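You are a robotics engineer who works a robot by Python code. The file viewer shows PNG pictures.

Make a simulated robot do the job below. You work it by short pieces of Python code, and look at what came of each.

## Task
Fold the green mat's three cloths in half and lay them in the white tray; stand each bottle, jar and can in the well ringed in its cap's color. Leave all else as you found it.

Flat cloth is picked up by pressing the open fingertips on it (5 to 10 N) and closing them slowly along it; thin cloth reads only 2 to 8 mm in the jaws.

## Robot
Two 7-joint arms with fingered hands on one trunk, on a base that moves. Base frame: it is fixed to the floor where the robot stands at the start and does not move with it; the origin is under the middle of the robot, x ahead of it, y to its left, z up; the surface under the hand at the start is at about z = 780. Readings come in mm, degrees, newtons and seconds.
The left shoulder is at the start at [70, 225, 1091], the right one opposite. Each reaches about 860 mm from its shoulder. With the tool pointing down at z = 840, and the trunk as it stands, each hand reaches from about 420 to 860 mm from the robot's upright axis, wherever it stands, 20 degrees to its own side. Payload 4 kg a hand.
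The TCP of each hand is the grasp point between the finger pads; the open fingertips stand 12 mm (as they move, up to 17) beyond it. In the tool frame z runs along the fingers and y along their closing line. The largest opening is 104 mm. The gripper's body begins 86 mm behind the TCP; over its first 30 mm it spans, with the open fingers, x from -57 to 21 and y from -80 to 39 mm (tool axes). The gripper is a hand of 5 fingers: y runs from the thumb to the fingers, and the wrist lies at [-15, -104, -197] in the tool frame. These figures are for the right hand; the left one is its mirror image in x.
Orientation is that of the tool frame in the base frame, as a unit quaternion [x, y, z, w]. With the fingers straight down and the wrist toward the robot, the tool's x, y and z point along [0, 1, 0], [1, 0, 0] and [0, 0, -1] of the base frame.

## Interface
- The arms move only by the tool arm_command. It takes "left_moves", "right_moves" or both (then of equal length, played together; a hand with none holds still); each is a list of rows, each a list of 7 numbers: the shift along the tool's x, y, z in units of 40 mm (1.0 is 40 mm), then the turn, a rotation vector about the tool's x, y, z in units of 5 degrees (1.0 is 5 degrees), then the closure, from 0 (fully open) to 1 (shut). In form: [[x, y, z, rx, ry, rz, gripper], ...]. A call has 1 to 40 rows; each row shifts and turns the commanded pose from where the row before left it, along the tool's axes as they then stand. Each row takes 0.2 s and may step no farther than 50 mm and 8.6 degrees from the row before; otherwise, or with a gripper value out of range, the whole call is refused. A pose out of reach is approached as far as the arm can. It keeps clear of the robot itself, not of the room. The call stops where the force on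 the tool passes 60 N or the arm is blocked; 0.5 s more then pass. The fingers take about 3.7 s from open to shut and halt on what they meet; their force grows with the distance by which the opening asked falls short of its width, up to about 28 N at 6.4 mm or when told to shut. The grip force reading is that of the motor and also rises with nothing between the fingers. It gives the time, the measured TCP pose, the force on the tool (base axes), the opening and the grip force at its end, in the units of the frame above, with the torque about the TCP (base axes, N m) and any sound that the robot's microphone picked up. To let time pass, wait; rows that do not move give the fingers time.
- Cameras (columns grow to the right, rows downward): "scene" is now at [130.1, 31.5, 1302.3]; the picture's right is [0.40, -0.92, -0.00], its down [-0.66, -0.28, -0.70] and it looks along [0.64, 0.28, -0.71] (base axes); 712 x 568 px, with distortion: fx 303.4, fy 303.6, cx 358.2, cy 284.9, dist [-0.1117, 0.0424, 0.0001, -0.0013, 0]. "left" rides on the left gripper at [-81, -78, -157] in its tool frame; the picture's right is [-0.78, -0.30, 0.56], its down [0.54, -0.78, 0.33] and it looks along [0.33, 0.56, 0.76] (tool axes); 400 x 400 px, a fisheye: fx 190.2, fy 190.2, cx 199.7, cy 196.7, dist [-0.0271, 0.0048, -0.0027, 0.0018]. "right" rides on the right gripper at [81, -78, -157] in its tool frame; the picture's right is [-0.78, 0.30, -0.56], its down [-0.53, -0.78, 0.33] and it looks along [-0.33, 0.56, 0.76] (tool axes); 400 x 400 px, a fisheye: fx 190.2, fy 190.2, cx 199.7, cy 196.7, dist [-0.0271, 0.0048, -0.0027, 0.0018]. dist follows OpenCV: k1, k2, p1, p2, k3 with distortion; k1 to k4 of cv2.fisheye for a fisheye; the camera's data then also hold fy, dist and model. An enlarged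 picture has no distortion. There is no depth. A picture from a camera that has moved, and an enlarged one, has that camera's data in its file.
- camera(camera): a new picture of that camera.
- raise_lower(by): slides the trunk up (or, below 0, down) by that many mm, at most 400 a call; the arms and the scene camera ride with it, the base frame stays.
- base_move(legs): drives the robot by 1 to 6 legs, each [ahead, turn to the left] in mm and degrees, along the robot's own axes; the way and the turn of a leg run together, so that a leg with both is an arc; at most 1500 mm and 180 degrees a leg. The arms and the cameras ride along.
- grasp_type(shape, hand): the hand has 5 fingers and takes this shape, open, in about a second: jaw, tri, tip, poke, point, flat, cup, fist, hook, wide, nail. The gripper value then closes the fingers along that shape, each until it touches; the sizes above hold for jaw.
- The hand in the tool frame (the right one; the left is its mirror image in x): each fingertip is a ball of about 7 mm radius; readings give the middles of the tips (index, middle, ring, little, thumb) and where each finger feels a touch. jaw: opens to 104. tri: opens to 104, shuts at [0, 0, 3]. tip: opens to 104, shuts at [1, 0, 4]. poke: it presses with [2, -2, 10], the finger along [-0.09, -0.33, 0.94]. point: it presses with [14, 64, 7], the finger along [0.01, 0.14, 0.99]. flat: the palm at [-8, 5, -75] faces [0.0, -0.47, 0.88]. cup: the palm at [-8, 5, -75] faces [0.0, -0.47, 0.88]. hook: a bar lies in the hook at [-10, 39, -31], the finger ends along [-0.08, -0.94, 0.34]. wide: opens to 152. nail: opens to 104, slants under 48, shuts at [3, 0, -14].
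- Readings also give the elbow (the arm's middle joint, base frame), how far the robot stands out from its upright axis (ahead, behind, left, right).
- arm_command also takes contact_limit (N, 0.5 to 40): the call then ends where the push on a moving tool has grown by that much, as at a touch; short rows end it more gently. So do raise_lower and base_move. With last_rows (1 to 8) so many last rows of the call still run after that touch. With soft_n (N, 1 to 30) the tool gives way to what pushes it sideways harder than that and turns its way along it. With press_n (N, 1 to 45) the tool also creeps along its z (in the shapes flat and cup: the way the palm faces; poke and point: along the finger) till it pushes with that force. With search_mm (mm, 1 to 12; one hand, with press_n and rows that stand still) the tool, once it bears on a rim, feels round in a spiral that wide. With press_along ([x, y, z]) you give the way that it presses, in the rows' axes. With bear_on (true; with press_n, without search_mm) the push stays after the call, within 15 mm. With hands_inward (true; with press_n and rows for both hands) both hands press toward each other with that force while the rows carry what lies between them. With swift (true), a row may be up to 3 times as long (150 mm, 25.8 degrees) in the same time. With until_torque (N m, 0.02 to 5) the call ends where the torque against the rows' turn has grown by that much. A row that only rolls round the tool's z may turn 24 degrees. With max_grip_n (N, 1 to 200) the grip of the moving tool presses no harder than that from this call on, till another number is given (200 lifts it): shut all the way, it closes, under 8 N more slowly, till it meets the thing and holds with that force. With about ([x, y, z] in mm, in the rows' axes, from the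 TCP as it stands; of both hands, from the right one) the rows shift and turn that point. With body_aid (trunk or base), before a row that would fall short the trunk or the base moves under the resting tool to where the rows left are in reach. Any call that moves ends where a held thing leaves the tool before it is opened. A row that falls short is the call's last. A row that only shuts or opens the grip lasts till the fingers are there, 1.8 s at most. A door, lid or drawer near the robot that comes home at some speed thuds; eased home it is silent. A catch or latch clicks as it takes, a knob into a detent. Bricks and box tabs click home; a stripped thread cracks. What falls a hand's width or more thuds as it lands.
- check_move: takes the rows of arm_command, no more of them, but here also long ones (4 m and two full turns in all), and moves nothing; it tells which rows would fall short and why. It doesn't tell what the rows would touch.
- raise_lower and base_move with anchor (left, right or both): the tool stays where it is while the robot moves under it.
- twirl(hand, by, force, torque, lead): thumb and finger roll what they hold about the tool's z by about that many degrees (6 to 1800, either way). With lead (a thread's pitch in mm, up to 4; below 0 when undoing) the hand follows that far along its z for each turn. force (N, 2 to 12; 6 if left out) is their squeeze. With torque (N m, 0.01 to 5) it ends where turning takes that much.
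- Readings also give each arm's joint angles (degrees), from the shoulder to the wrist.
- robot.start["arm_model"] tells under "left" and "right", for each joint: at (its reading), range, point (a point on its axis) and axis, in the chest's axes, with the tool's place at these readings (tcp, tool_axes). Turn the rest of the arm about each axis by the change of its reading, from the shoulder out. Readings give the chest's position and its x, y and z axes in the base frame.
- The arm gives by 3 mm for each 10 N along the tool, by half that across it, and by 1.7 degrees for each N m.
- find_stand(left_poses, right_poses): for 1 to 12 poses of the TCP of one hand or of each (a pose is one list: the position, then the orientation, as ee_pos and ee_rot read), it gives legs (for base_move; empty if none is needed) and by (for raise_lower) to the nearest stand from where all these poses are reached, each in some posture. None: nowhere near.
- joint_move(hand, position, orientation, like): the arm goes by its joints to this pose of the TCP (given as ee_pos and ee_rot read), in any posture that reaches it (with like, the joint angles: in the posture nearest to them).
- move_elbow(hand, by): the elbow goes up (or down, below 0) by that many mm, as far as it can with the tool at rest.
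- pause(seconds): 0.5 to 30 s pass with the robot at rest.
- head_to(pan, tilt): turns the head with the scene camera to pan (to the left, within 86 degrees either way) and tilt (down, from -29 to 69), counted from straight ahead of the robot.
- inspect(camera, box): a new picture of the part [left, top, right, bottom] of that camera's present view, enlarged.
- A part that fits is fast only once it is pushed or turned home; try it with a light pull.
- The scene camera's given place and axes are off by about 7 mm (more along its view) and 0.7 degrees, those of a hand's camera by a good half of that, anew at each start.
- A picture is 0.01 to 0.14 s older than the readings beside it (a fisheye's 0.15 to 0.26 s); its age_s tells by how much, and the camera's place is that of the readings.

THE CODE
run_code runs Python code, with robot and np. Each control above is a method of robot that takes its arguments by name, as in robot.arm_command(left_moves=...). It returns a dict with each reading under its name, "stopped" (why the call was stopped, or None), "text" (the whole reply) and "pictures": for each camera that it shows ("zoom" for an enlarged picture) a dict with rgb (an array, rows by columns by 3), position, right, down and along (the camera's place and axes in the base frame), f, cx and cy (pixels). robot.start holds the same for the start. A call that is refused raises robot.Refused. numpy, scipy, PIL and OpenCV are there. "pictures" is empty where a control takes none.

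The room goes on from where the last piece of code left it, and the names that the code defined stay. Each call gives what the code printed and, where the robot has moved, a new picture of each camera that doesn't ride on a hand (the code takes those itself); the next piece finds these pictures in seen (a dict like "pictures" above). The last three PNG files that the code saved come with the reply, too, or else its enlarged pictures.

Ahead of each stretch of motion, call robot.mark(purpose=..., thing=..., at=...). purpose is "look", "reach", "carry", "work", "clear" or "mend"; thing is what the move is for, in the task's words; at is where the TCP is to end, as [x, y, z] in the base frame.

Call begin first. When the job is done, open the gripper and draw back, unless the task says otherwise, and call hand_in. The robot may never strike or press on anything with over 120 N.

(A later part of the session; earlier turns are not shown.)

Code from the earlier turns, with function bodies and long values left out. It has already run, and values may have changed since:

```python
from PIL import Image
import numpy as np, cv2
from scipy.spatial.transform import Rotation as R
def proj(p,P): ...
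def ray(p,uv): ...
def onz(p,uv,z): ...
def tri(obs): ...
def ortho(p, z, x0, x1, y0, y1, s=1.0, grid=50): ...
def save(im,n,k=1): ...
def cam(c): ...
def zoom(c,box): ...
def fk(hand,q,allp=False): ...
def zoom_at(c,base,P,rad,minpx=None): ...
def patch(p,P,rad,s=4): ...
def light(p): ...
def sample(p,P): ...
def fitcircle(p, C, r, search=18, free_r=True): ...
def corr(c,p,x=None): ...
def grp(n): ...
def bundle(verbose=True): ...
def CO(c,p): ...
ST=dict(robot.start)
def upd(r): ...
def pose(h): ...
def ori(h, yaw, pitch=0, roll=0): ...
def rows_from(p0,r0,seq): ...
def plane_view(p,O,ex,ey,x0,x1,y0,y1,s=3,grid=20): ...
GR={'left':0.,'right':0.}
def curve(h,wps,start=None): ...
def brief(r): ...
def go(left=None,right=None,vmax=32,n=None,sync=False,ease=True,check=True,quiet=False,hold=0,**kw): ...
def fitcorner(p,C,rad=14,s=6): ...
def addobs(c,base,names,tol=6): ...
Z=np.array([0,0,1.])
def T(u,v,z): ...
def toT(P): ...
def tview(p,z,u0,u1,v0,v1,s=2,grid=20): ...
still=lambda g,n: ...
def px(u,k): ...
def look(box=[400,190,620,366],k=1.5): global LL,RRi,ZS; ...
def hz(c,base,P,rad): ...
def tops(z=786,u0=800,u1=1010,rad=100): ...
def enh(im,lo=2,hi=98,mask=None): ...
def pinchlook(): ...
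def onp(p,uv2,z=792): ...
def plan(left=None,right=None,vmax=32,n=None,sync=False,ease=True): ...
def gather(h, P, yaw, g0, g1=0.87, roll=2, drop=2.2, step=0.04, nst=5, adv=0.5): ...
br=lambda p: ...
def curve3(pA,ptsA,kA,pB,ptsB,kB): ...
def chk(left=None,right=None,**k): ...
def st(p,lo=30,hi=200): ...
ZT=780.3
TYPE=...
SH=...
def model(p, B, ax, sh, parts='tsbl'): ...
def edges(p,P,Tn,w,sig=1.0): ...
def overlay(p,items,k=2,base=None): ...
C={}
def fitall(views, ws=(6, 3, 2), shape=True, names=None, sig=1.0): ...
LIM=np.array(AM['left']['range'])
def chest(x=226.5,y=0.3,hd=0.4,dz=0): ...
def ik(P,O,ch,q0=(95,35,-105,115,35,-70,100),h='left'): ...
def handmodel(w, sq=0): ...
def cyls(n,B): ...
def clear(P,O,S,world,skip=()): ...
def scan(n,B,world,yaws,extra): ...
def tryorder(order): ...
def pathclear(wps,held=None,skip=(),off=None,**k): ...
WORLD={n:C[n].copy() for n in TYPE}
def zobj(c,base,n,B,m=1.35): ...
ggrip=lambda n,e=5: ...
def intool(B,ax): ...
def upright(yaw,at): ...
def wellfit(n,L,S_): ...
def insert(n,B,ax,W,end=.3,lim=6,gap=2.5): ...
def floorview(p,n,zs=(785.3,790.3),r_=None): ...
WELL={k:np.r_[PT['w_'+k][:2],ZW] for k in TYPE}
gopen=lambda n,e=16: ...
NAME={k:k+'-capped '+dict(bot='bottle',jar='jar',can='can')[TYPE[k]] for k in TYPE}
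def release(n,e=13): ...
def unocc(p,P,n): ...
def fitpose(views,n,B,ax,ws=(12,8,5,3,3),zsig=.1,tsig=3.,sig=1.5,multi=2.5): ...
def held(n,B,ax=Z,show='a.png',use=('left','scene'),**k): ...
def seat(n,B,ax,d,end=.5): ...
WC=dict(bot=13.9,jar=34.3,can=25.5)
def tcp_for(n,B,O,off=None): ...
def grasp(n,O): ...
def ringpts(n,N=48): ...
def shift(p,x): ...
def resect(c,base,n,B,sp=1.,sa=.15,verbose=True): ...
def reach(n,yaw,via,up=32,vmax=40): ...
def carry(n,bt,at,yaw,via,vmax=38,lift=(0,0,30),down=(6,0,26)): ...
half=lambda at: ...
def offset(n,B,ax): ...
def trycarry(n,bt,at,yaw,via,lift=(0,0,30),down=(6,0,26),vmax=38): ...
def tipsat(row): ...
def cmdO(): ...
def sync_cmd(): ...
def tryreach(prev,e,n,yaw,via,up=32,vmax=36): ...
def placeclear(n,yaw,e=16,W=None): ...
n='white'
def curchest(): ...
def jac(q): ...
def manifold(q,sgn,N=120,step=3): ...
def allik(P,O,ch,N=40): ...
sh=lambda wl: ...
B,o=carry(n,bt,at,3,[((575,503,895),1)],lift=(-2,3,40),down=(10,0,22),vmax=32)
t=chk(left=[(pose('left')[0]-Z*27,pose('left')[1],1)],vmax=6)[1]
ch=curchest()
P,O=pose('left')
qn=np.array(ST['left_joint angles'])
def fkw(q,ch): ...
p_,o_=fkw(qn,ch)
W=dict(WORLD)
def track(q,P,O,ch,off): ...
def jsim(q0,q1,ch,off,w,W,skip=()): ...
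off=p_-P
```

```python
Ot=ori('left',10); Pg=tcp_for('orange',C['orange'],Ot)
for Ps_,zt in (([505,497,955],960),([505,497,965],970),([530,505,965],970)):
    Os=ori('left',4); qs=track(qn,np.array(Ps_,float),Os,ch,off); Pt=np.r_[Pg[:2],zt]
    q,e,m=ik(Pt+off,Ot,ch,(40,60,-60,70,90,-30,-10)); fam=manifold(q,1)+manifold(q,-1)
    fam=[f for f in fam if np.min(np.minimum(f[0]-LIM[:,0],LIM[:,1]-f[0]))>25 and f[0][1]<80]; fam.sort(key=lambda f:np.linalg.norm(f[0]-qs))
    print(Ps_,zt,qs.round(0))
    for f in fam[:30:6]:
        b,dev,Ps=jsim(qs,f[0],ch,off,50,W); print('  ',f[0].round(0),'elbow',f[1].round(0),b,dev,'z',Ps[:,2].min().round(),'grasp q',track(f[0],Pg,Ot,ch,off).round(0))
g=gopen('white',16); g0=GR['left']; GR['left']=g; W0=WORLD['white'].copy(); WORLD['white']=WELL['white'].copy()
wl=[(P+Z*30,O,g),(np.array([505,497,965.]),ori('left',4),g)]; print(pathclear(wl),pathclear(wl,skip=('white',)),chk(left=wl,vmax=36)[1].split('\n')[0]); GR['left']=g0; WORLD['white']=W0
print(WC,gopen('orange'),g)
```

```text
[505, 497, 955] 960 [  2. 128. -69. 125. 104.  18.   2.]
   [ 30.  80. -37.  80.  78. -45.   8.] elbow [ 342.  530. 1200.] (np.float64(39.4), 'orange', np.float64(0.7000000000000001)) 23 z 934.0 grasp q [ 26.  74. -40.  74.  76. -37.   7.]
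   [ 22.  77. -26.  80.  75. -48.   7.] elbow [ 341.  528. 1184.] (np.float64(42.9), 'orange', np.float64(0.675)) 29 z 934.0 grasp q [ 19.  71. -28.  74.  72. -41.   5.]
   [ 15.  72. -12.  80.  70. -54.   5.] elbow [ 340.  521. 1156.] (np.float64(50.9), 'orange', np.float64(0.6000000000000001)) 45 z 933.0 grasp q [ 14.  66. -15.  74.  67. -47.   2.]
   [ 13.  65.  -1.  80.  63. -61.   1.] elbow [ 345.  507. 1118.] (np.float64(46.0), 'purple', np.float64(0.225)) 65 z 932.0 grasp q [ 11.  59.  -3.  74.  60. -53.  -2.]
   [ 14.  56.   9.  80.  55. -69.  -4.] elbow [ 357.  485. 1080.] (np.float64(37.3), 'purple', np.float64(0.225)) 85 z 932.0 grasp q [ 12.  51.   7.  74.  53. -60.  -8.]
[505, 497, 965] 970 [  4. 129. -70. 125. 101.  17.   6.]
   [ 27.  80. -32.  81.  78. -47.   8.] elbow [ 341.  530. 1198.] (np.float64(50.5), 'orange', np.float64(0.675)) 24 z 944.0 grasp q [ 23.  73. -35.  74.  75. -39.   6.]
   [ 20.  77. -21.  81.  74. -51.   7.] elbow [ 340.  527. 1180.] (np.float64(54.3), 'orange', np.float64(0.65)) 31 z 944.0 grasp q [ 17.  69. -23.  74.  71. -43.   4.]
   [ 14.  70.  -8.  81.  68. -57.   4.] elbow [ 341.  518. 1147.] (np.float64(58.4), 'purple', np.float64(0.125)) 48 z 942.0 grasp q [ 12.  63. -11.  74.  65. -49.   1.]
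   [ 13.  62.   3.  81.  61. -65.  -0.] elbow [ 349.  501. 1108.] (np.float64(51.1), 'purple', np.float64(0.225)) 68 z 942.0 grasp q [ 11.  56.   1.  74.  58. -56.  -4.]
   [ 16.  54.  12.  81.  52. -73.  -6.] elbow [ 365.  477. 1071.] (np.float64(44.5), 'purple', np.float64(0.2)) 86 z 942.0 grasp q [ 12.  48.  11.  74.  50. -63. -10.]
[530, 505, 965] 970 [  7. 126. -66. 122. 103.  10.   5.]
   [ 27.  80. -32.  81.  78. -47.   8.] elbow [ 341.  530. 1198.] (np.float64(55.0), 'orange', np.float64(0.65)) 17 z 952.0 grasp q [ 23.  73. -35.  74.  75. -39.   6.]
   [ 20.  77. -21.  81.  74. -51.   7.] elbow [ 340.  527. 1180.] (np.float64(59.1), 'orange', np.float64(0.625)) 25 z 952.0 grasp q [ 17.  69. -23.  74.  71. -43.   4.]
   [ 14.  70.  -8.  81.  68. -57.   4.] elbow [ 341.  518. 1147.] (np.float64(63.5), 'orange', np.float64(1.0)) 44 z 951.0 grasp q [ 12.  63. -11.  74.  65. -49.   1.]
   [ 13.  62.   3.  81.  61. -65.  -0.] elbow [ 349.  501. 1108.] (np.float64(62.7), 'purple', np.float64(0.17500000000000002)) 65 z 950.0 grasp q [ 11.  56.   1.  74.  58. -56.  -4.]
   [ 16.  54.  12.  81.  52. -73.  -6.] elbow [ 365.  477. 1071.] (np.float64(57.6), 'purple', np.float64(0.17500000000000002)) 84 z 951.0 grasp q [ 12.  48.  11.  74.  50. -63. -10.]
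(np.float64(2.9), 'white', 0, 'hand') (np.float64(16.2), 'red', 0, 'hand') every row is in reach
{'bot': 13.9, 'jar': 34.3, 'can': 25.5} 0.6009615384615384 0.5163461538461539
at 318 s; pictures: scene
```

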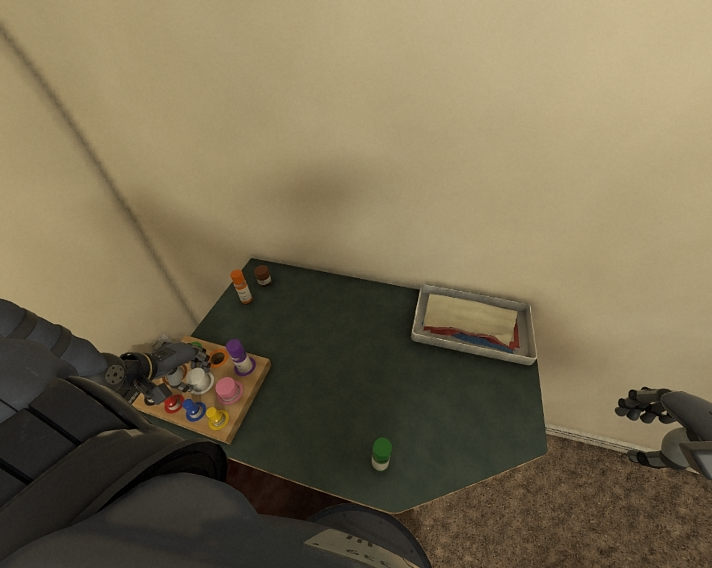

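```python
P,O,g=release('white',16); _=sync_cmd(); P,O=pose('left'); n='orange'
Ot=ori('left',10); Pg=tcp_for(n,C[n],Ot)
robot.mark(purpose='reach',thing=NAME[n],at=Pg.tolist())
r=go(left=[(P+Z*32,O,g),(np.array([520,502,962.]),ori('left',4),gopen(n))],vmax=38)
assert r['stopped'] is None
qs=np.array(ST['left_joint angles']); qt=np.array([22,77,-26,80,75,-48,7.])
b,dev,Ps=jsim(qs,track(qt,np.r_[Pg[:2],962],Ot,curchest(),off),curchest(),off,45,WORLD); print(b,dev,Ps[:,2].min())
assert b[0]>25
r=upd(robot.joint_move(hand='left',position=np.r_[Pg[:2],962].tolist(),orientation=Ot.as_quat().tolist(),like=qt.tolist())); brief(r)
L=cam('left'); c0=C[n].copy(); z=zobj('left',L,n,C[n]); b_,a_,q=fitpose([(z,'tsbl')],n,c0,Z,zsig=.02,tsig=.1); print('moved by',(b_-c0).round(1),'score',round(q,2))
save(np.hstack([np.array(Image.fromarray(L['rgb']).resize((800,800),Image.LANCZOS)),overlay(z,[(b_,Z,SH[TYPE[n]],'tsbl')],2)]),'c.png')
```

```text
released None 50.3 None
cmd - measured [-0.4 -0.4 -0.8] [-0.55  0.   -0.26]
t 321.1 stopped: None
  left [520.1, 501.8, 961.6] F [0.3, 0.3, -1.0] w 42.2 gf 0.0 q [6, 126, -68, 123, 109, 12, -2] elbow [281.0, 502.0, 1427.0]
  right [629.7, -300.3, 1010.9] F [0.0, -0.6, -0.9] w 45.6 gf 0.1 q [76, 91, -88, 143, -133, 54, -117] elbow [310.0, -555.0, 1244.0]
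  | left joints allow a turn about the tool's z of: [0.0, -40.0]
(np.float64(51.3), 'orange', np.float64(0.675)) 26 945.4946756952663
t 323.4 stopped: None
  left [751.8, 573.1, 963.3] F [-0.8, -0.5, -0.6] w 42.2 gf 0.0 q [20, 77, -24, 80, 75, -48, 7] elbow [339.0, 546.0, 1177.0]
  right [629.7, -300.5, 1011.3] F [-0.5, -1.2, -0.9] w 45.6 gf 0.1 q [76, 91, -88, 143, -133, 54, -117] elbow [310.0, -555.0, 1244.0]
moved by [-1.1  0.1 -0. ] score 0.75
at 323 s; pictures: scene, c.png
```

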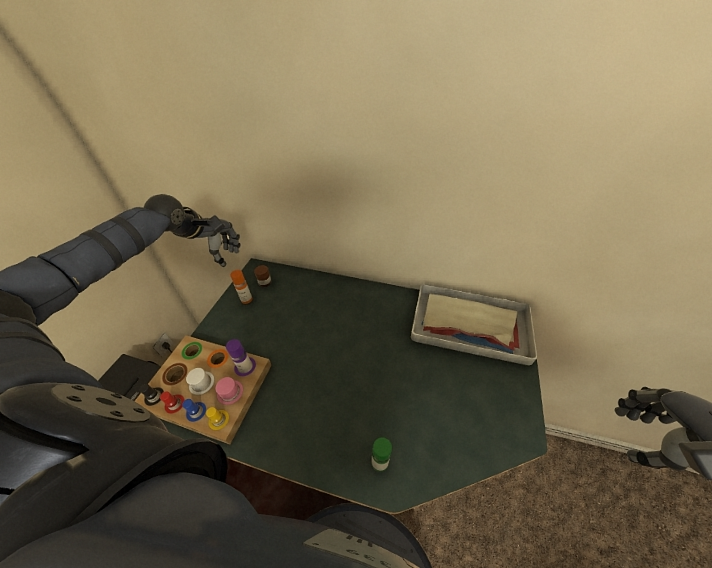

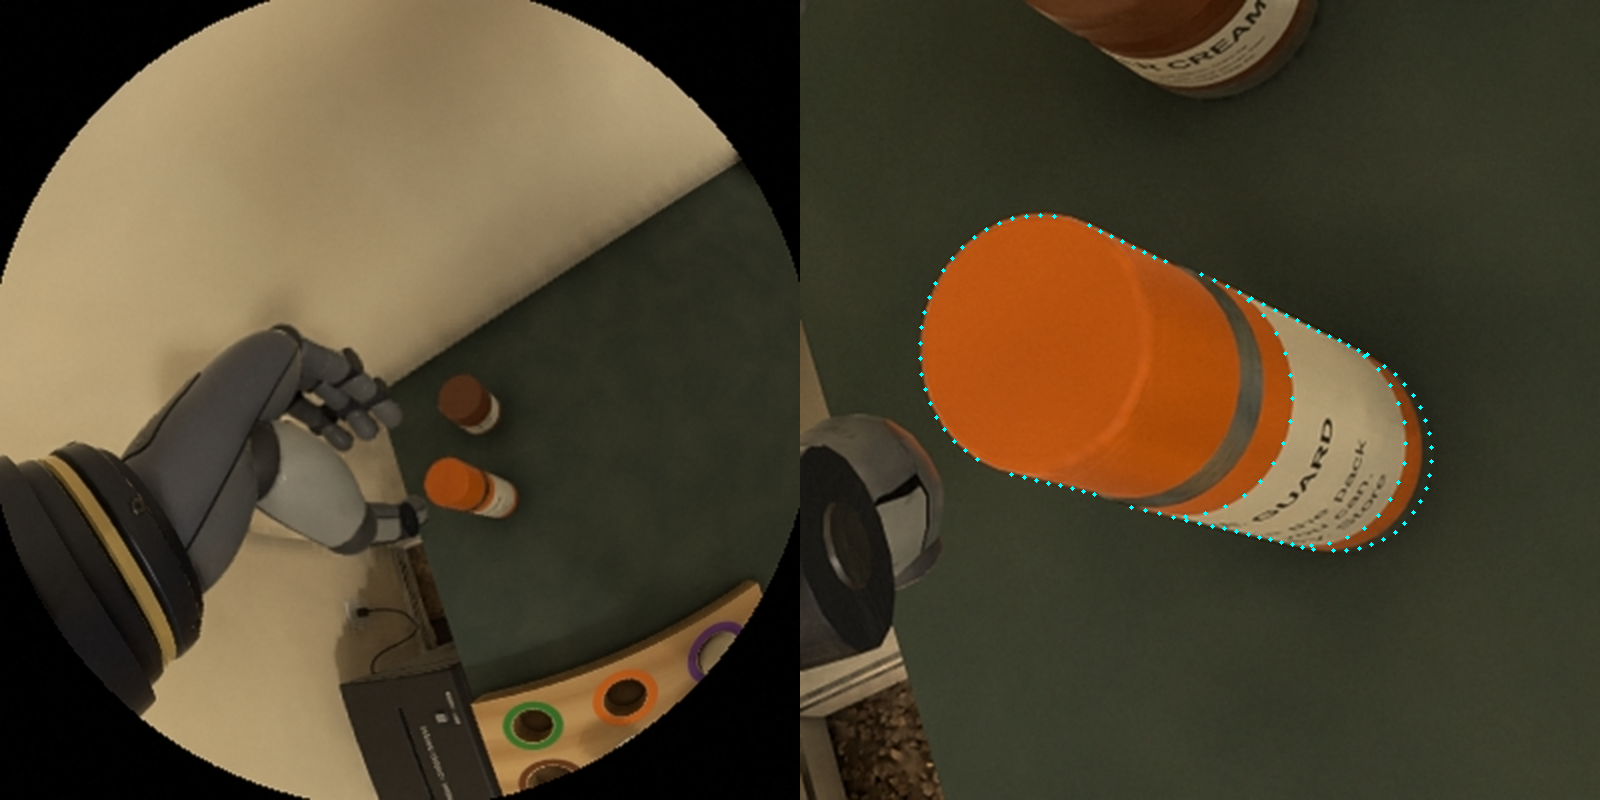

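```python
C[n]=np.r_[(b_[:2]+c0[:2])/2,ZT]; WORLD[n]=C[n].copy(); _=sync_cmd()
bt,at=grasp(n,Ot); _=sync_cmd()
for yaw in (-10,0,10):
    print(yaw,placeclear('orange',yaw,15),trycarry(n,bt,at,yaw,[((640,535,945),(10+yaw)/2)],lift=(-6,-2,35),down=(10,4,22),vmax=32))
```

```text
cmd - measured [ 0.5 -0.5 -1.3] [-0.03  0.32  0.02]
None [751.8, 572.1, 885.3] [0.3, 0.0, 1.2] 25.8 9.7 [[-3.4, 13.7, 3.8], [10.1, 13.9, 3.9], None, None, [0.1, -16.9, 2.5]]
[[-6.3, 18.2, 4.4], [10.6, 18.3, 3.7], [28.0, 11.9, 0.4], [42.3, 14.3, -12.0], [0.4, -23.1, 3.0]] aim [751.9 572.8 885.8]
base [750.8 575.6 780.3] tilt [0.2 0. ] score 0.73 | in tool [  3.3  -0.7 105. ] [-0.1 -0.4]
cmd - measured [ 0.6  0.6 -1.2] [-0.18  0.15 -0.14]
-10 (np.float64(42.0211346853469), 'purple') ((np.float64(33.2), 'white', 39, 'held'), (13, 'every row is in reach\nleft fingertips at the last pose, as now bent (base frame): [[565.0, 487.0, 916.0], [569.0, 503.0, 916.0], [565.0, 521.0, 920.0], [570.0, 535.0, 932.0], [526.0, 500.0, 917.0]]'), array([547.8, 495.5, 920.8]))
0 (np.float64(42.09530365412894), 'white') ((np.float64(33.4), 'white', 39, 'held'), (13, 'every row is in reach\nleft fingertips at the last pose, as now bent (base frame): [[567.0, 490.0, 916.0], [568.0, 507.0, 916.0], [561.0, 524.0, 920.0], [563.0, 538.0, 932.0], [526.0, 496.0, 917.0]]'), array([548.5, 495.5, 920.8]))
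10 (np.float64(42.25079270540628), 'white') ((np.float64(33.5), 'white', 39, 'held'), (13, 'every row is in reach\nleft fingertips at the last pose, as now bent (base frame): [[569.0, 493.0, 916.0], [567.0, 510.0, 916.0], [557.0, 526.0, 920.0], [556.0, 540.0, 932.0], [527.0, 492.0, 917.0]]'), array([549.1, 495.5, 920.8]))
at 327 s; pictures: scene, a.png
```

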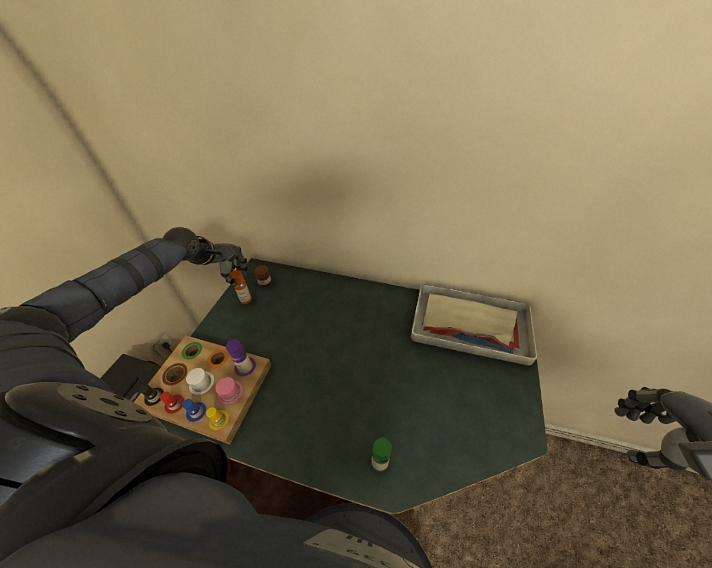

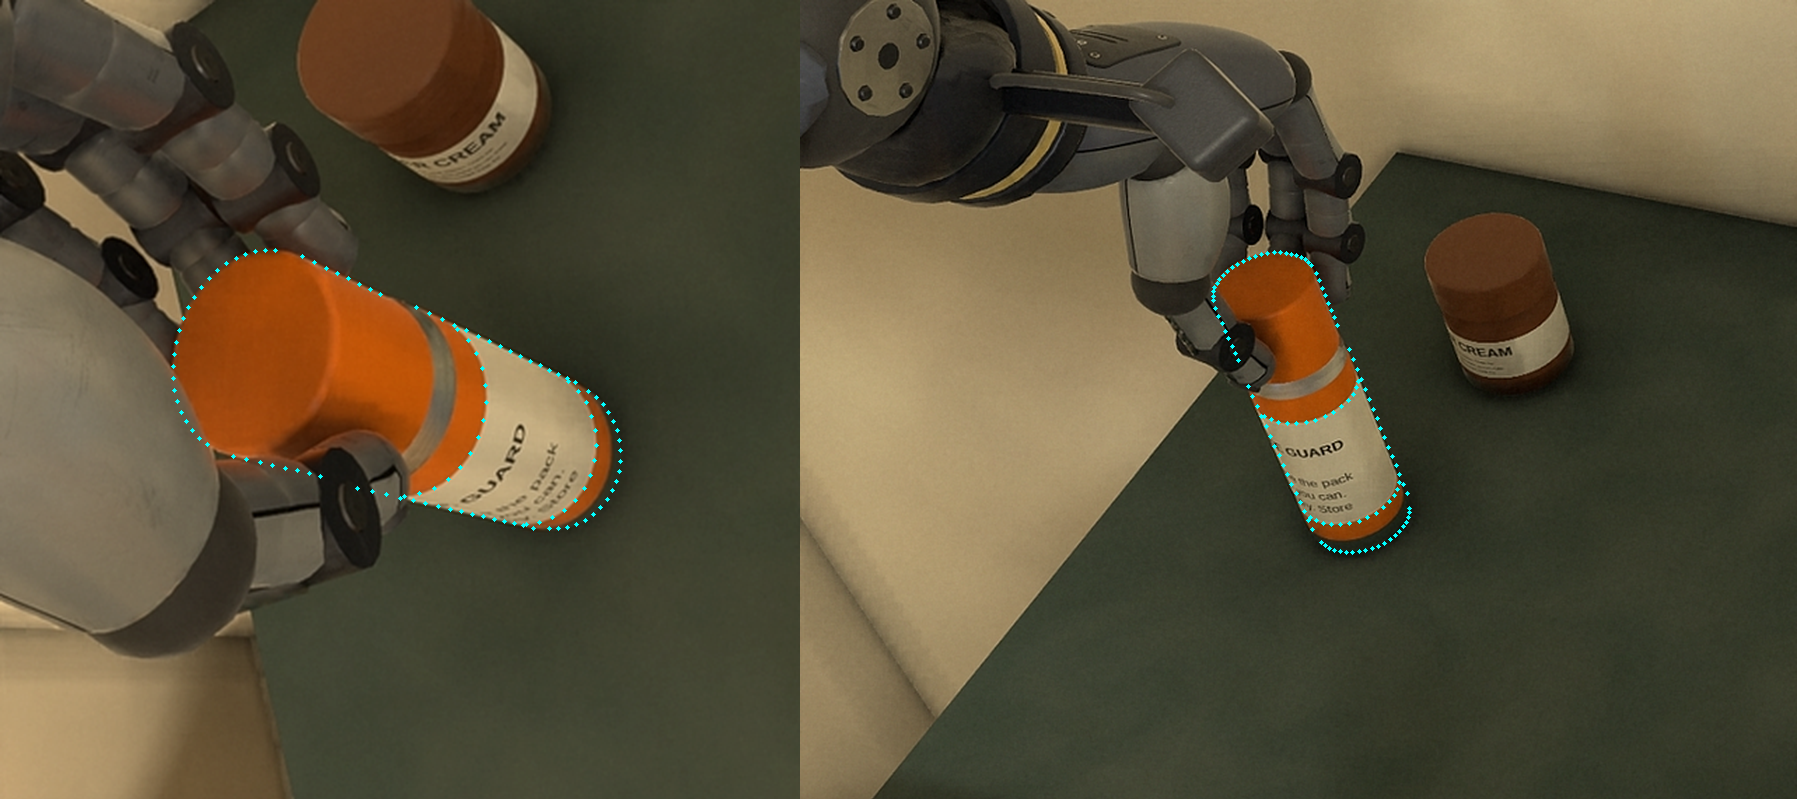

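```python
B,o=carry(n,bt,at,0,[((640,535,948),5)],lift=(-6,-2,35),down=(10,4,22),vmax=30)
```

```text
clear (np.float64(33.4), 'white', 39, 'held')
t 329.8 stopped: None
  left [549.3, 495.9, 920.0] F [0.7, 0.5, -1.4] w 25.2 gf 10.4 q [36, 112, -83, 118, 46, -7, 47] elbow [233.0, 538.0, 1334.0]
  right [629.8, -300.6, 1010.9] F [-0.5, -0.6, -0.8] w 45.6 gf 0.0 q [76, 91, -88, 143, -133, 54, -117] elbow [310.0, -555.0, 1244.0]
  | left_mean force: [0.42, 0.7, -1.02]
  | left_touch: [[-3.6, 13.9, 4.3], [10.2, 14.2, 3.9], -, -, [0.1, -16.7, 3.0]]
  | right_mean force: [-0.34, -0.71, -0.42]
  | left joints allow a turn about the tool's z of: [0.0, -140.0]
[[-6.3, 18.2, 4.4], [12.0, 19.6, 4.1], [28.0, 11.9, 0.4], [42.3, 14.3, -12.0], [0.4, -23.1, 3.0]]
well left [-0.12 -0.57] 26.56 0.72
well scene [-0.14 -0.31] 26.54 0.76
left off [-0.46  2.63  4.72] tilt [ 0.8 -0.9] 0.82
scene off [-0.79  3.    4.71] tilt [ 0.7 -1. ] 0.77
combined offset, lift in hand [-0.79  2.44  0.65]
at 330 s; pictures: scene, a.png
```

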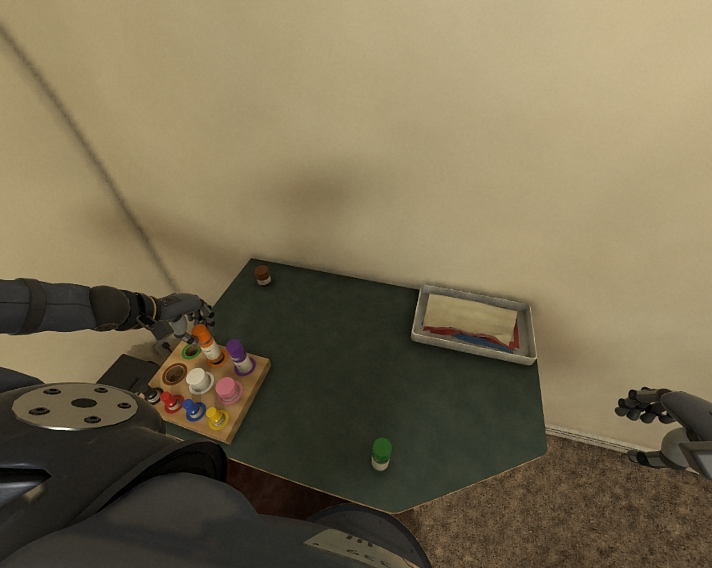

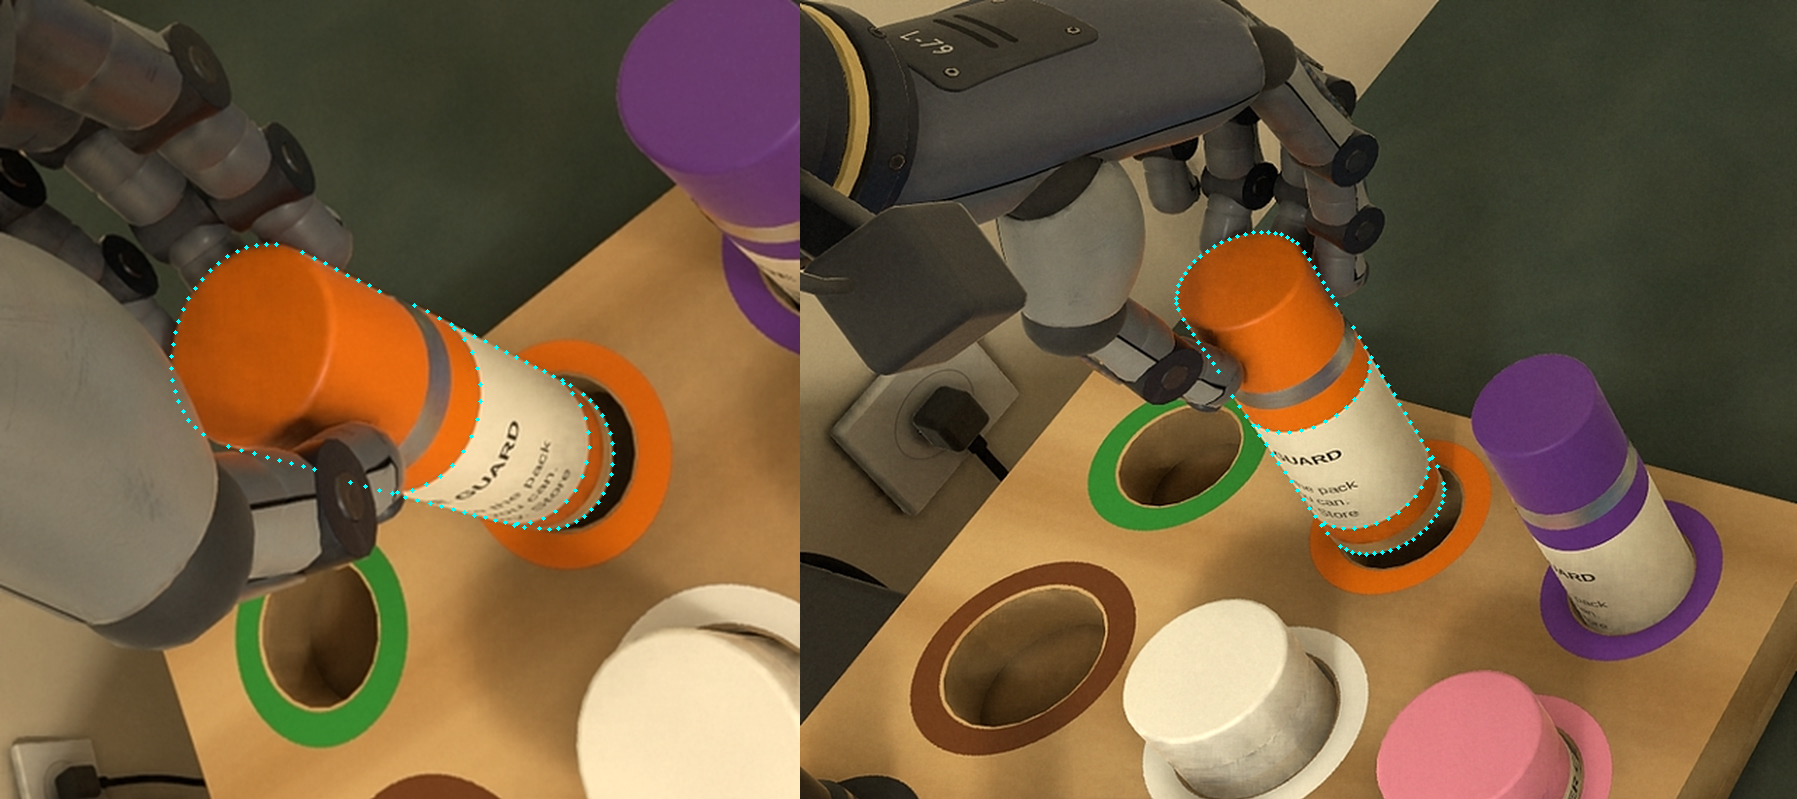

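```python
t=chk(left=[(pose('left')[0]-Z*27,pose('left')[1],1)],vmax=6)[1]; assert t.startswith('every'),t
r=seat(n,B,o['left'][1],o['d'])
```

```text
t 331.7 stopped: None
  left [548.6, 494.7, 893.5] F [0.4, -0.6, -0.7] w 25.2 gf 10.0 q [46, 109, -94, 115, 38, -7, 52] elbow [230.0, 544.0, 1306.0]
  right [629.7, -300.4, 1011.0] F [-0.5, -0.6, -0.7] w 45.6 gf 0.1 q [76, 91, -88, 143, -133, 54, -117] elbow [310.0, -555.0, 1244.0]
  | left_touch: [[-4.5, 14.1, 3.4], [9.0, 13.9, 4.4], -, -, [1.0, -17.5, 3.4]]
  | left joints allow a turn about the tool's z of: [0.0, -140.0]
base z now 788.5
at 332 s; pictures: scene, b.png
```

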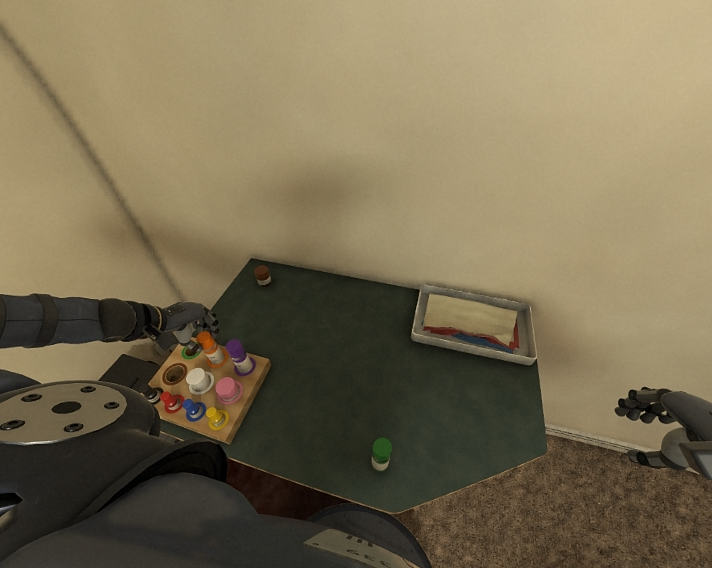

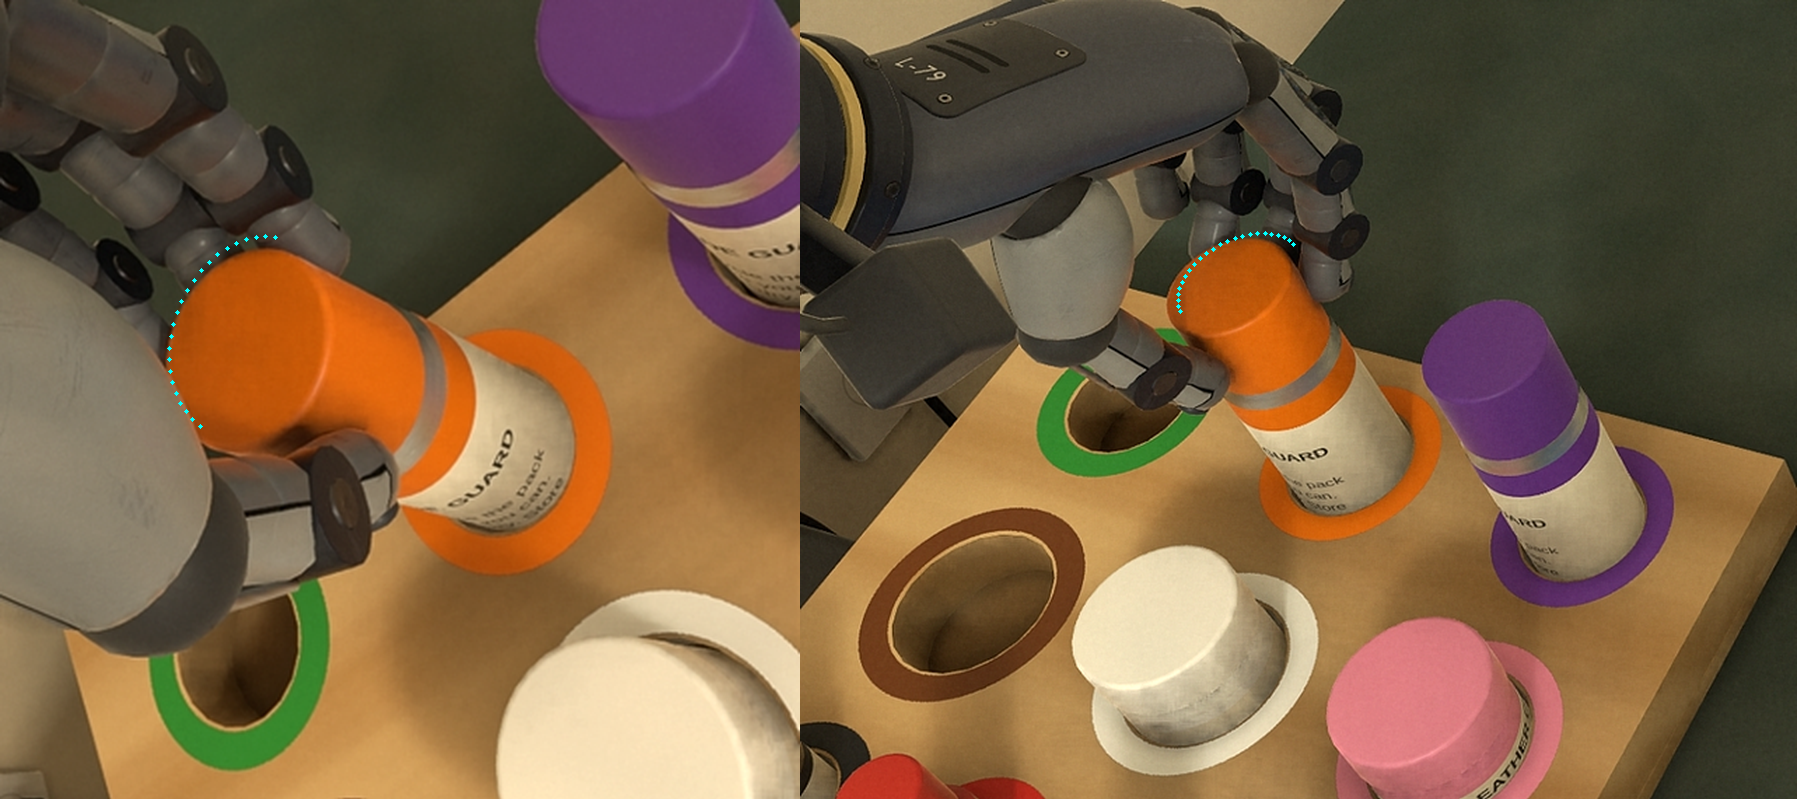

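```python
ch=curchest(); P,O=pose('left'); qn=np.array(ST['left_joint angles']); off=fkw(qn,ch)[0]-P; print(off.round(1))
W=dict(WORLD); W['orange']=WELL['orange']
for yaw in (20,30):
  Ot=ori('left',yaw); Pg=tcp_for('brown',C['brown'],Ot)
  for Ps_,zt in (([570,502,950],885),([600,510,945],885)):
    Os=ori('left',4); qs=track(qn,np.array(Ps_,float),Os,ch,off); Pt=np.r_[Pg[:2],zt]
    q,e,m=ik(Pt+off,Ot,ch,(40,50,-40,50,50,-40,20)); fam=manifold(q,1)+manifold(q,-1)
    fam=[f for f in fam if np.min(np.minimum(f[0]-LIM[:,0],LIM[:,1]-f[0]))>25 and f[0][1]<80]; fam.sort(key=lambda f:np.linalg.norm(f[0]-qs))
    print(yaw,Ps_,zt,qs.round(0))
    for f in fam[:24:8]:
        b,dev,Ps=jsim(qs,f[0],ch,off,50,W); print('  ',f[0].round(0),'elbow',f[1].round(0),b,dev,'z',Ps[:,2].min().round(),'grasp q',track(f[0],Pg,Ot,ch,off).round(0))
for yaw in (-40,35,45):
    Op=ori('left',yaw); Pw=tcp_for('brown',WELL['brown'],Op); print(yaw,placeclear('brown',yaw,W=W),[(q.round(0).tolist(),round(m)) for q,m in allik(Pw,Op,ch,12)[:4]])
```

```text
[ 0.1  1.8 -3.9]
20 [570, 502, 950] 885 [ 24. 115. -68. 118.  55.  -9.  47.]
   [ 56.  60. -66.  55.  71. -40.  18.] elbow [ 447.  486. 1159.] (np.float64(27.3), 'orange', np.float64(0.07500000000000001)) 56 z 885.0 grasp q [ 52.  55. -67.  46.  73. -34.  13.]
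   [ 61.  61. -76.  55.  75. -37.  19.] elbow [ 450.  488. 1171.] (np.float64(25.0), 'orange', np.float64(0.1)) 59 z 880.0 grasp q [ 57.  56. -76.  46.  78. -31.  14.]
   [ 66.  62. -86.  55.  79. -34.  20.] elbow [ 454.  489. 1183.] (np.float64(22.3), 'orange', np.float64(0.1)) 64 z 870.0 grasp q [ 61.  56. -85.  46.  83. -28.  15.]
20 [600, 510, 945] 885 [ 15. 112. -58. 113.  63.  -9.  42.]
   [ 52.  60. -59.  55.  67. -42.  16.] elbow [ 445.  484. 1149.] (np.float64(29.6), 'orange', np.float64(0.0)) 56 z 885.0 grasp q [ 49.  54. -59.  46.  70. -35.  12.]
   [ 48.  58. -50.  55.  63. -44.  15.] elbow [ 443.  480. 1135.] (np.float64(29.6), 'orange', np.float64(0.0)) 55 z 885.0 grasp q [ 46.  53. -50.  46.  65. -38.  10.]
   [ 62.  61. -78.  55.  76. -36.  19.] elbow [ 451.  488. 1174.] (np.float64(25.7), 'brown', np.float64(0.8250000000000001)) 63 z 872.0 grasp q [ 58.  56. -78.  46.  79. -30.  15.]
30 [570, 502, 950] 885 [ 24. 115. -68. 118.  55.  -9.  47.]
   [ 57.  60. -68.  57.  60. -43.  36.] elbow [ 450.  485. 1159.] (np.float64(26.2), 'orange', np.float64(0.1)) 53 z 885.0 grasp q [ 53.  55. -69.  49.  60. -37.  35.]
   [ 62.  61. -78.  57.  63. -41.  38.] elbow [ 453.  486. 1172.] (np.float64(23.6), 'orange', np.float64(0.1)) 57 z 878.0 grasp q [ 58.  56. -78.  49.  64. -34.  37.]
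   [ 67.  61. -87.  57.  67. -38.  40.] elbow [ 457.  487. 1185.] (np.float64(20.7), 'orange', np.float64(0.125)) 63 z 867.0 grasp q [ 62.  56. -88.  49.  69. -32.  39.]
30 [600, 510, 945] 885 [ 15. 112. -58. 113.  63.  -9.  42.]
   [ 53.  59. -61.  57.  57. -45.  35.] elbow [ 447.  482. 1149.] (np.float64(29.2), 'orange', np.float64(0.025)) 52 z 885.0 grasp q [ 50.  54. -61.  49.  57. -38.  33.]
   [ 58.  60. -70.  57.  61. -42.  37.] elbow [ 450.  485. 1163.] (np.float64(28.7), 'orange', np.float64(0.025)) 57 z 878.0 grasp q [ 54.  55. -71.  49.  61. -36.  35.]
   [ 63.  61. -80.  57.  64. -40.  39.] elbow [ 454.  487. 1176.] (np.float64(23.4), 'brown', np.float64(0.8250000000000001)) 62 z 869.0 grasp q [ 59.  56. -81.  49.  65. -33.  37.]
-40 (np.float64(17.217401053449688), 'white') [([13.0, 103.0, -81.0, 86.0, 13.0, 41.0, 45.0], 44), ([0.0, 103.0, -72.0, 86.0, 20.0, 42.0, 40.0], 44), ([-35.0, 40.0, 51.0, 86.0, 88.0, -85.0, -81.0], 30), ([-36.0, 41.0, 50.0, 86.0, -91.0, 84.0, 99.0], 30)]
35 (np.float64(19.71656233513966), 'red') [([45.0, 109.0, -108.0, 114.0, -12.0, -25.0, 127.0], 30), ([-25.0, 12.0, 59.0, 114.0, 36.0, -72.0, -10.0], 30), ([30.0, 108.0, -97.0, 114.0, -19.0, -27.0, 138.0], 30), ([82.0, 24.0, 131.0, 114.0, 148.0, 78.0, 56.0], 16)]
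45 (np.float64(19.240344350242744), 'red') [([40.0, 107.0, -103.0, 116.0, -3.0, -33.0, 128.0], 28), ([-24.0, 11.0, 56.0, 116.0, 27.0, -72.0, 2.0], 28), ([-48.0, 30.0, 44.0, 116.0, -148.0, 56.0, -148.0], 16), ([86.0, 117.0, -133.0, 116.0, 15.0, -36.0, 92.0], 14)]
at 332 s; pictures: none, as the robot has not moved
```

```python
P,O,g=release('orange',15); _=sync_cmd(); P,O=pose('left'); n='brown'
Ot=ori('left',30); Pg=tcp_for(n,C[n],Ot); Pt=np.r_[Pg[:2],895]
wl=[(P+Z*32,O,g),(np.array([590,508,958.]),ori('left',4),gopen(n))]; pc=pathclear(wl); print(pc); assert pc[0]>1
robot.mark(purpose='reach',thing=NAME[n],at=Pg.tolist())
r=go(left=wl,vmax=34)
assert r['stopped'] is None
qs=np.array(ST['left_joint angles']); qt=track([53,59,-61,57,57,-45,35.],Pt,Ot,curchest(),off)
b,dev,Ps=jsim(qs,qt,curchest(),off,50,WORLD); print(b,dev,Ps[:,2].min(),qt.round())
assert b[0]>22
r=upd(robot.joint_move(hand='left',position=Pt.tolist(),orientation=Ot.as_quat().tolist(),like=qt.tolist())); brief(r)
L=cam('left'); c0=C[n].copy(); z=zobj('left',L,n,C[n]); b_,a_,q=fitpose([(z,'tsbl')],n,c0,Z,zsig=.02,tsig=.1); print('moved by',(b_-c0).round(1),'score',round(q,2))
save(np.hstack([np.array(Image.fromarray(L['rgb']).resize((800,800),Image.LANCZOS)),overlay(z,[(b_,Z,SH[TYPE[n]],'tsbl')],2)]),'c.png')
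```

```text
released None 39.8 None
cmd - measured [-0.1  0.6  0.3] [-0.28  0.15 -0.08]
(np.float64(3.8), 'orange', 6, 'hand')
t 334.2 stopped: None
  left [589.9, 507.8, 958.3] F [-0.6, 0.1, -0.9] w 49.3 gf 0.1 q [18, 115, -61, 116, 63, -8, 42] elbow [266.0, 532.0, 1366.0]
  right [629.6, -300.5, 1011.0] F [0.3, -0.5, -2.3] w 45.6 gf 0.0 q [76, 91, -88, 143, -133, 54, -117] elbow [310.0, -555.0, 1244.0]
  | left joints allow a turn about the tool's z of: [0.0, -140.0]
(np.float64(38.7), 'orange', np.float64(0.05)) 53 894.9999325753486 [ 54.  60. -61.  58.  57. -46.  35.]
t 337.2 stopped: None
  left [843.3, 569.6, 895.0] F [-1.2, 1.3, -1.1] w 49.3 gf 0.2 q [52, 60, -58, 59, 56, -47, 35] elbow [444.0, 502.0, 1143.0]
  right [629.7, -300.4, 1011.0] F [0.4, 0.5, -0.2] w 45.6 gf 0.2 q [76, 91, -88, 143, -133, 54, -117] elbow [310.0, -555.0, 1244.0]
moved by [-1.9 -0.8  0. ] score 0.84
at 337 s; pictures: scene, c.png
```

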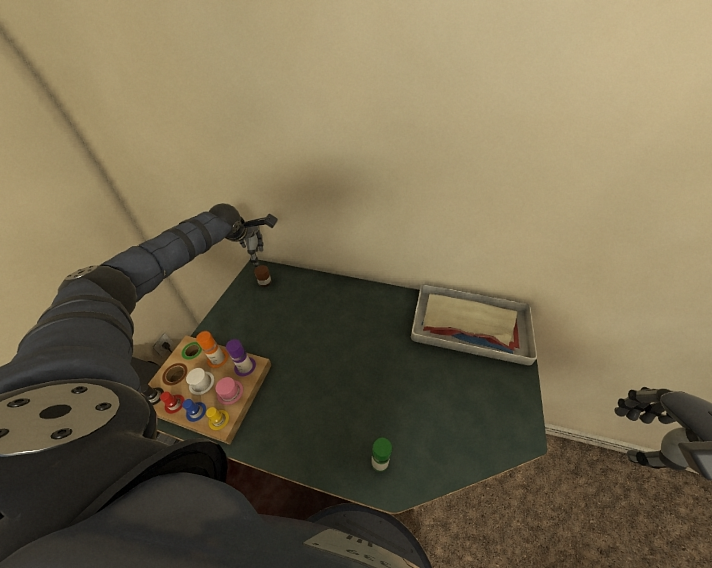

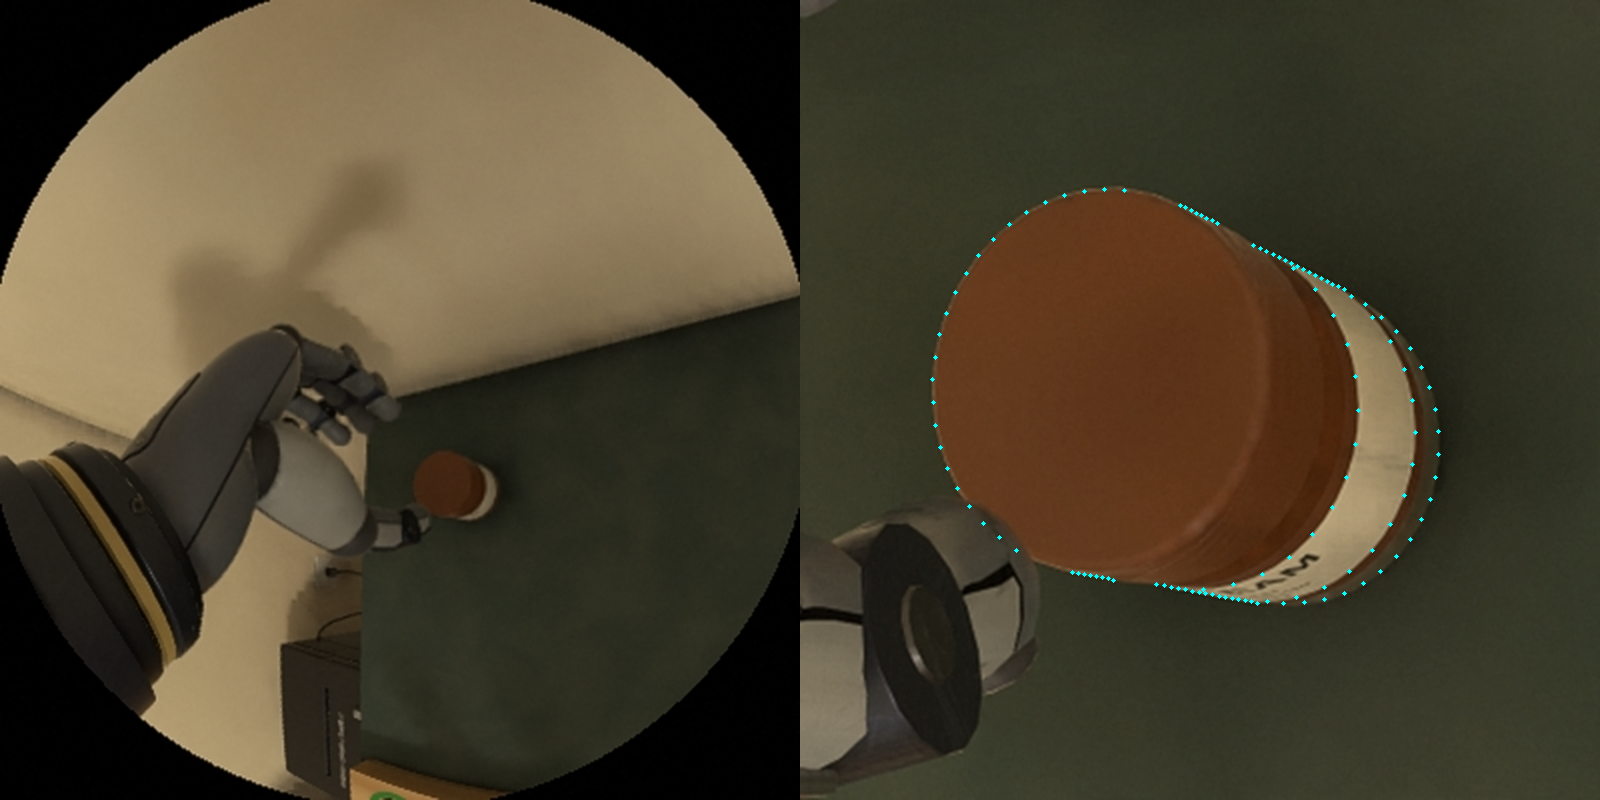

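```python
print(toT(tcp_for(n,C[n],Ot)))
C[n]=np.r_[b_[:2],ZT]; WORLD[n]=C[n].copy(); _=sync_cmd()
bt,at=grasp(n,Ot); _=sync_cmd()
for yaw in (35,40):
  for via in ([((700,585,895),33),((560,595,900),yaw)],[((700,585,905),33),((560,600,910),yaw)]):
    print(yaw,trycarry(n,bt,at,yaw,via,lift=(-6,0,30),down=(10,4,22),vmax=36))
```

```text
[916.8182872  442.01952639 831.8       ]
cmd - measured [ 0.3 -0.2 -0.2] [-0.26  0.02 -0.25]
None [842.1, 569.4, 831.3] [-0.6, -1.2, 1.8] 36.7 10.4 [[-4.5, 19.6, 3.3], [8.5, 19.8, 4.1], None, None, [1.4, -21.4, 3.2]]
[[-5.7, 24.3, 3.9], [10.9, 24.7, 4.6], [27.8, 19.4, 0.3], [43.1, 21.1, -12.1], [0.5, -26.1, 3.8]] aim [841.5 568.9 831.8]
base [840.6 572.6 780.3] tilt [0.5 0.7] score 0.85 | in tool [ 3.4  0.1 51. ] [-0.5 -1.1]
cmd - measured [-0.6 -0.4  1. ] [-0.3   0.17 -0.26]
35 ((np.float64(31.6), 'black', 39, 'held'), (17, 'every row is in reach\nleft fingertips at the last pose, as now bent (base frame): [[491.0, 573.0, 864.0], [482.0, 587.0, 864.0], [468.0, 597.0, 868.0], [460.0, 611.0, 880.0], [447.0, 549.0, 864.0]]'), array([468.7, 564.2, 866.8]))
35 ((np.float64(31.6), 'black', 39, 'held'), (17, 'every row is in reach\nleft fingertips at the last pose, as now bent (base frame): [[491.0, 573.0, 864.0], [482.0, 587.0, 864.0], [468.0, 598.0, 868.0], [461.0, 611.0, 880.0], [447.0, 549.0, 864.0]]'), array([468.7, 564.2, 866.8]))
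40 ((np.float64(31.6), 'black', 39, 'held'), (17, 'every row is in reach\nleft fingertips at the last pose, as now bent (base frame): [[491.0, 575.0, 864.0], [481.0, 588.0, 864.0], [465.0, 598.0, 868.0], [457.0, 610.0, 880.0], [449.0, 547.0, 864.0]]'), array([469.1, 564.3, 866.8]))
40 ((np.float64(31.6), 'black', 39, 'held'), (17, 'every row is in reach\nleft fingertips at the last pose, as now bent (base frame): [[491.0, 575.0, 864.0], [481.0, 589.0, 864.0], [465.0, 598.0, 868.0], [457.0, 610.0, 880.0], [449.0, 547.0, 864.0]]'), array([469.1, 564.3, 866.8]))
at 340 s; pictures: scene, a.png
```

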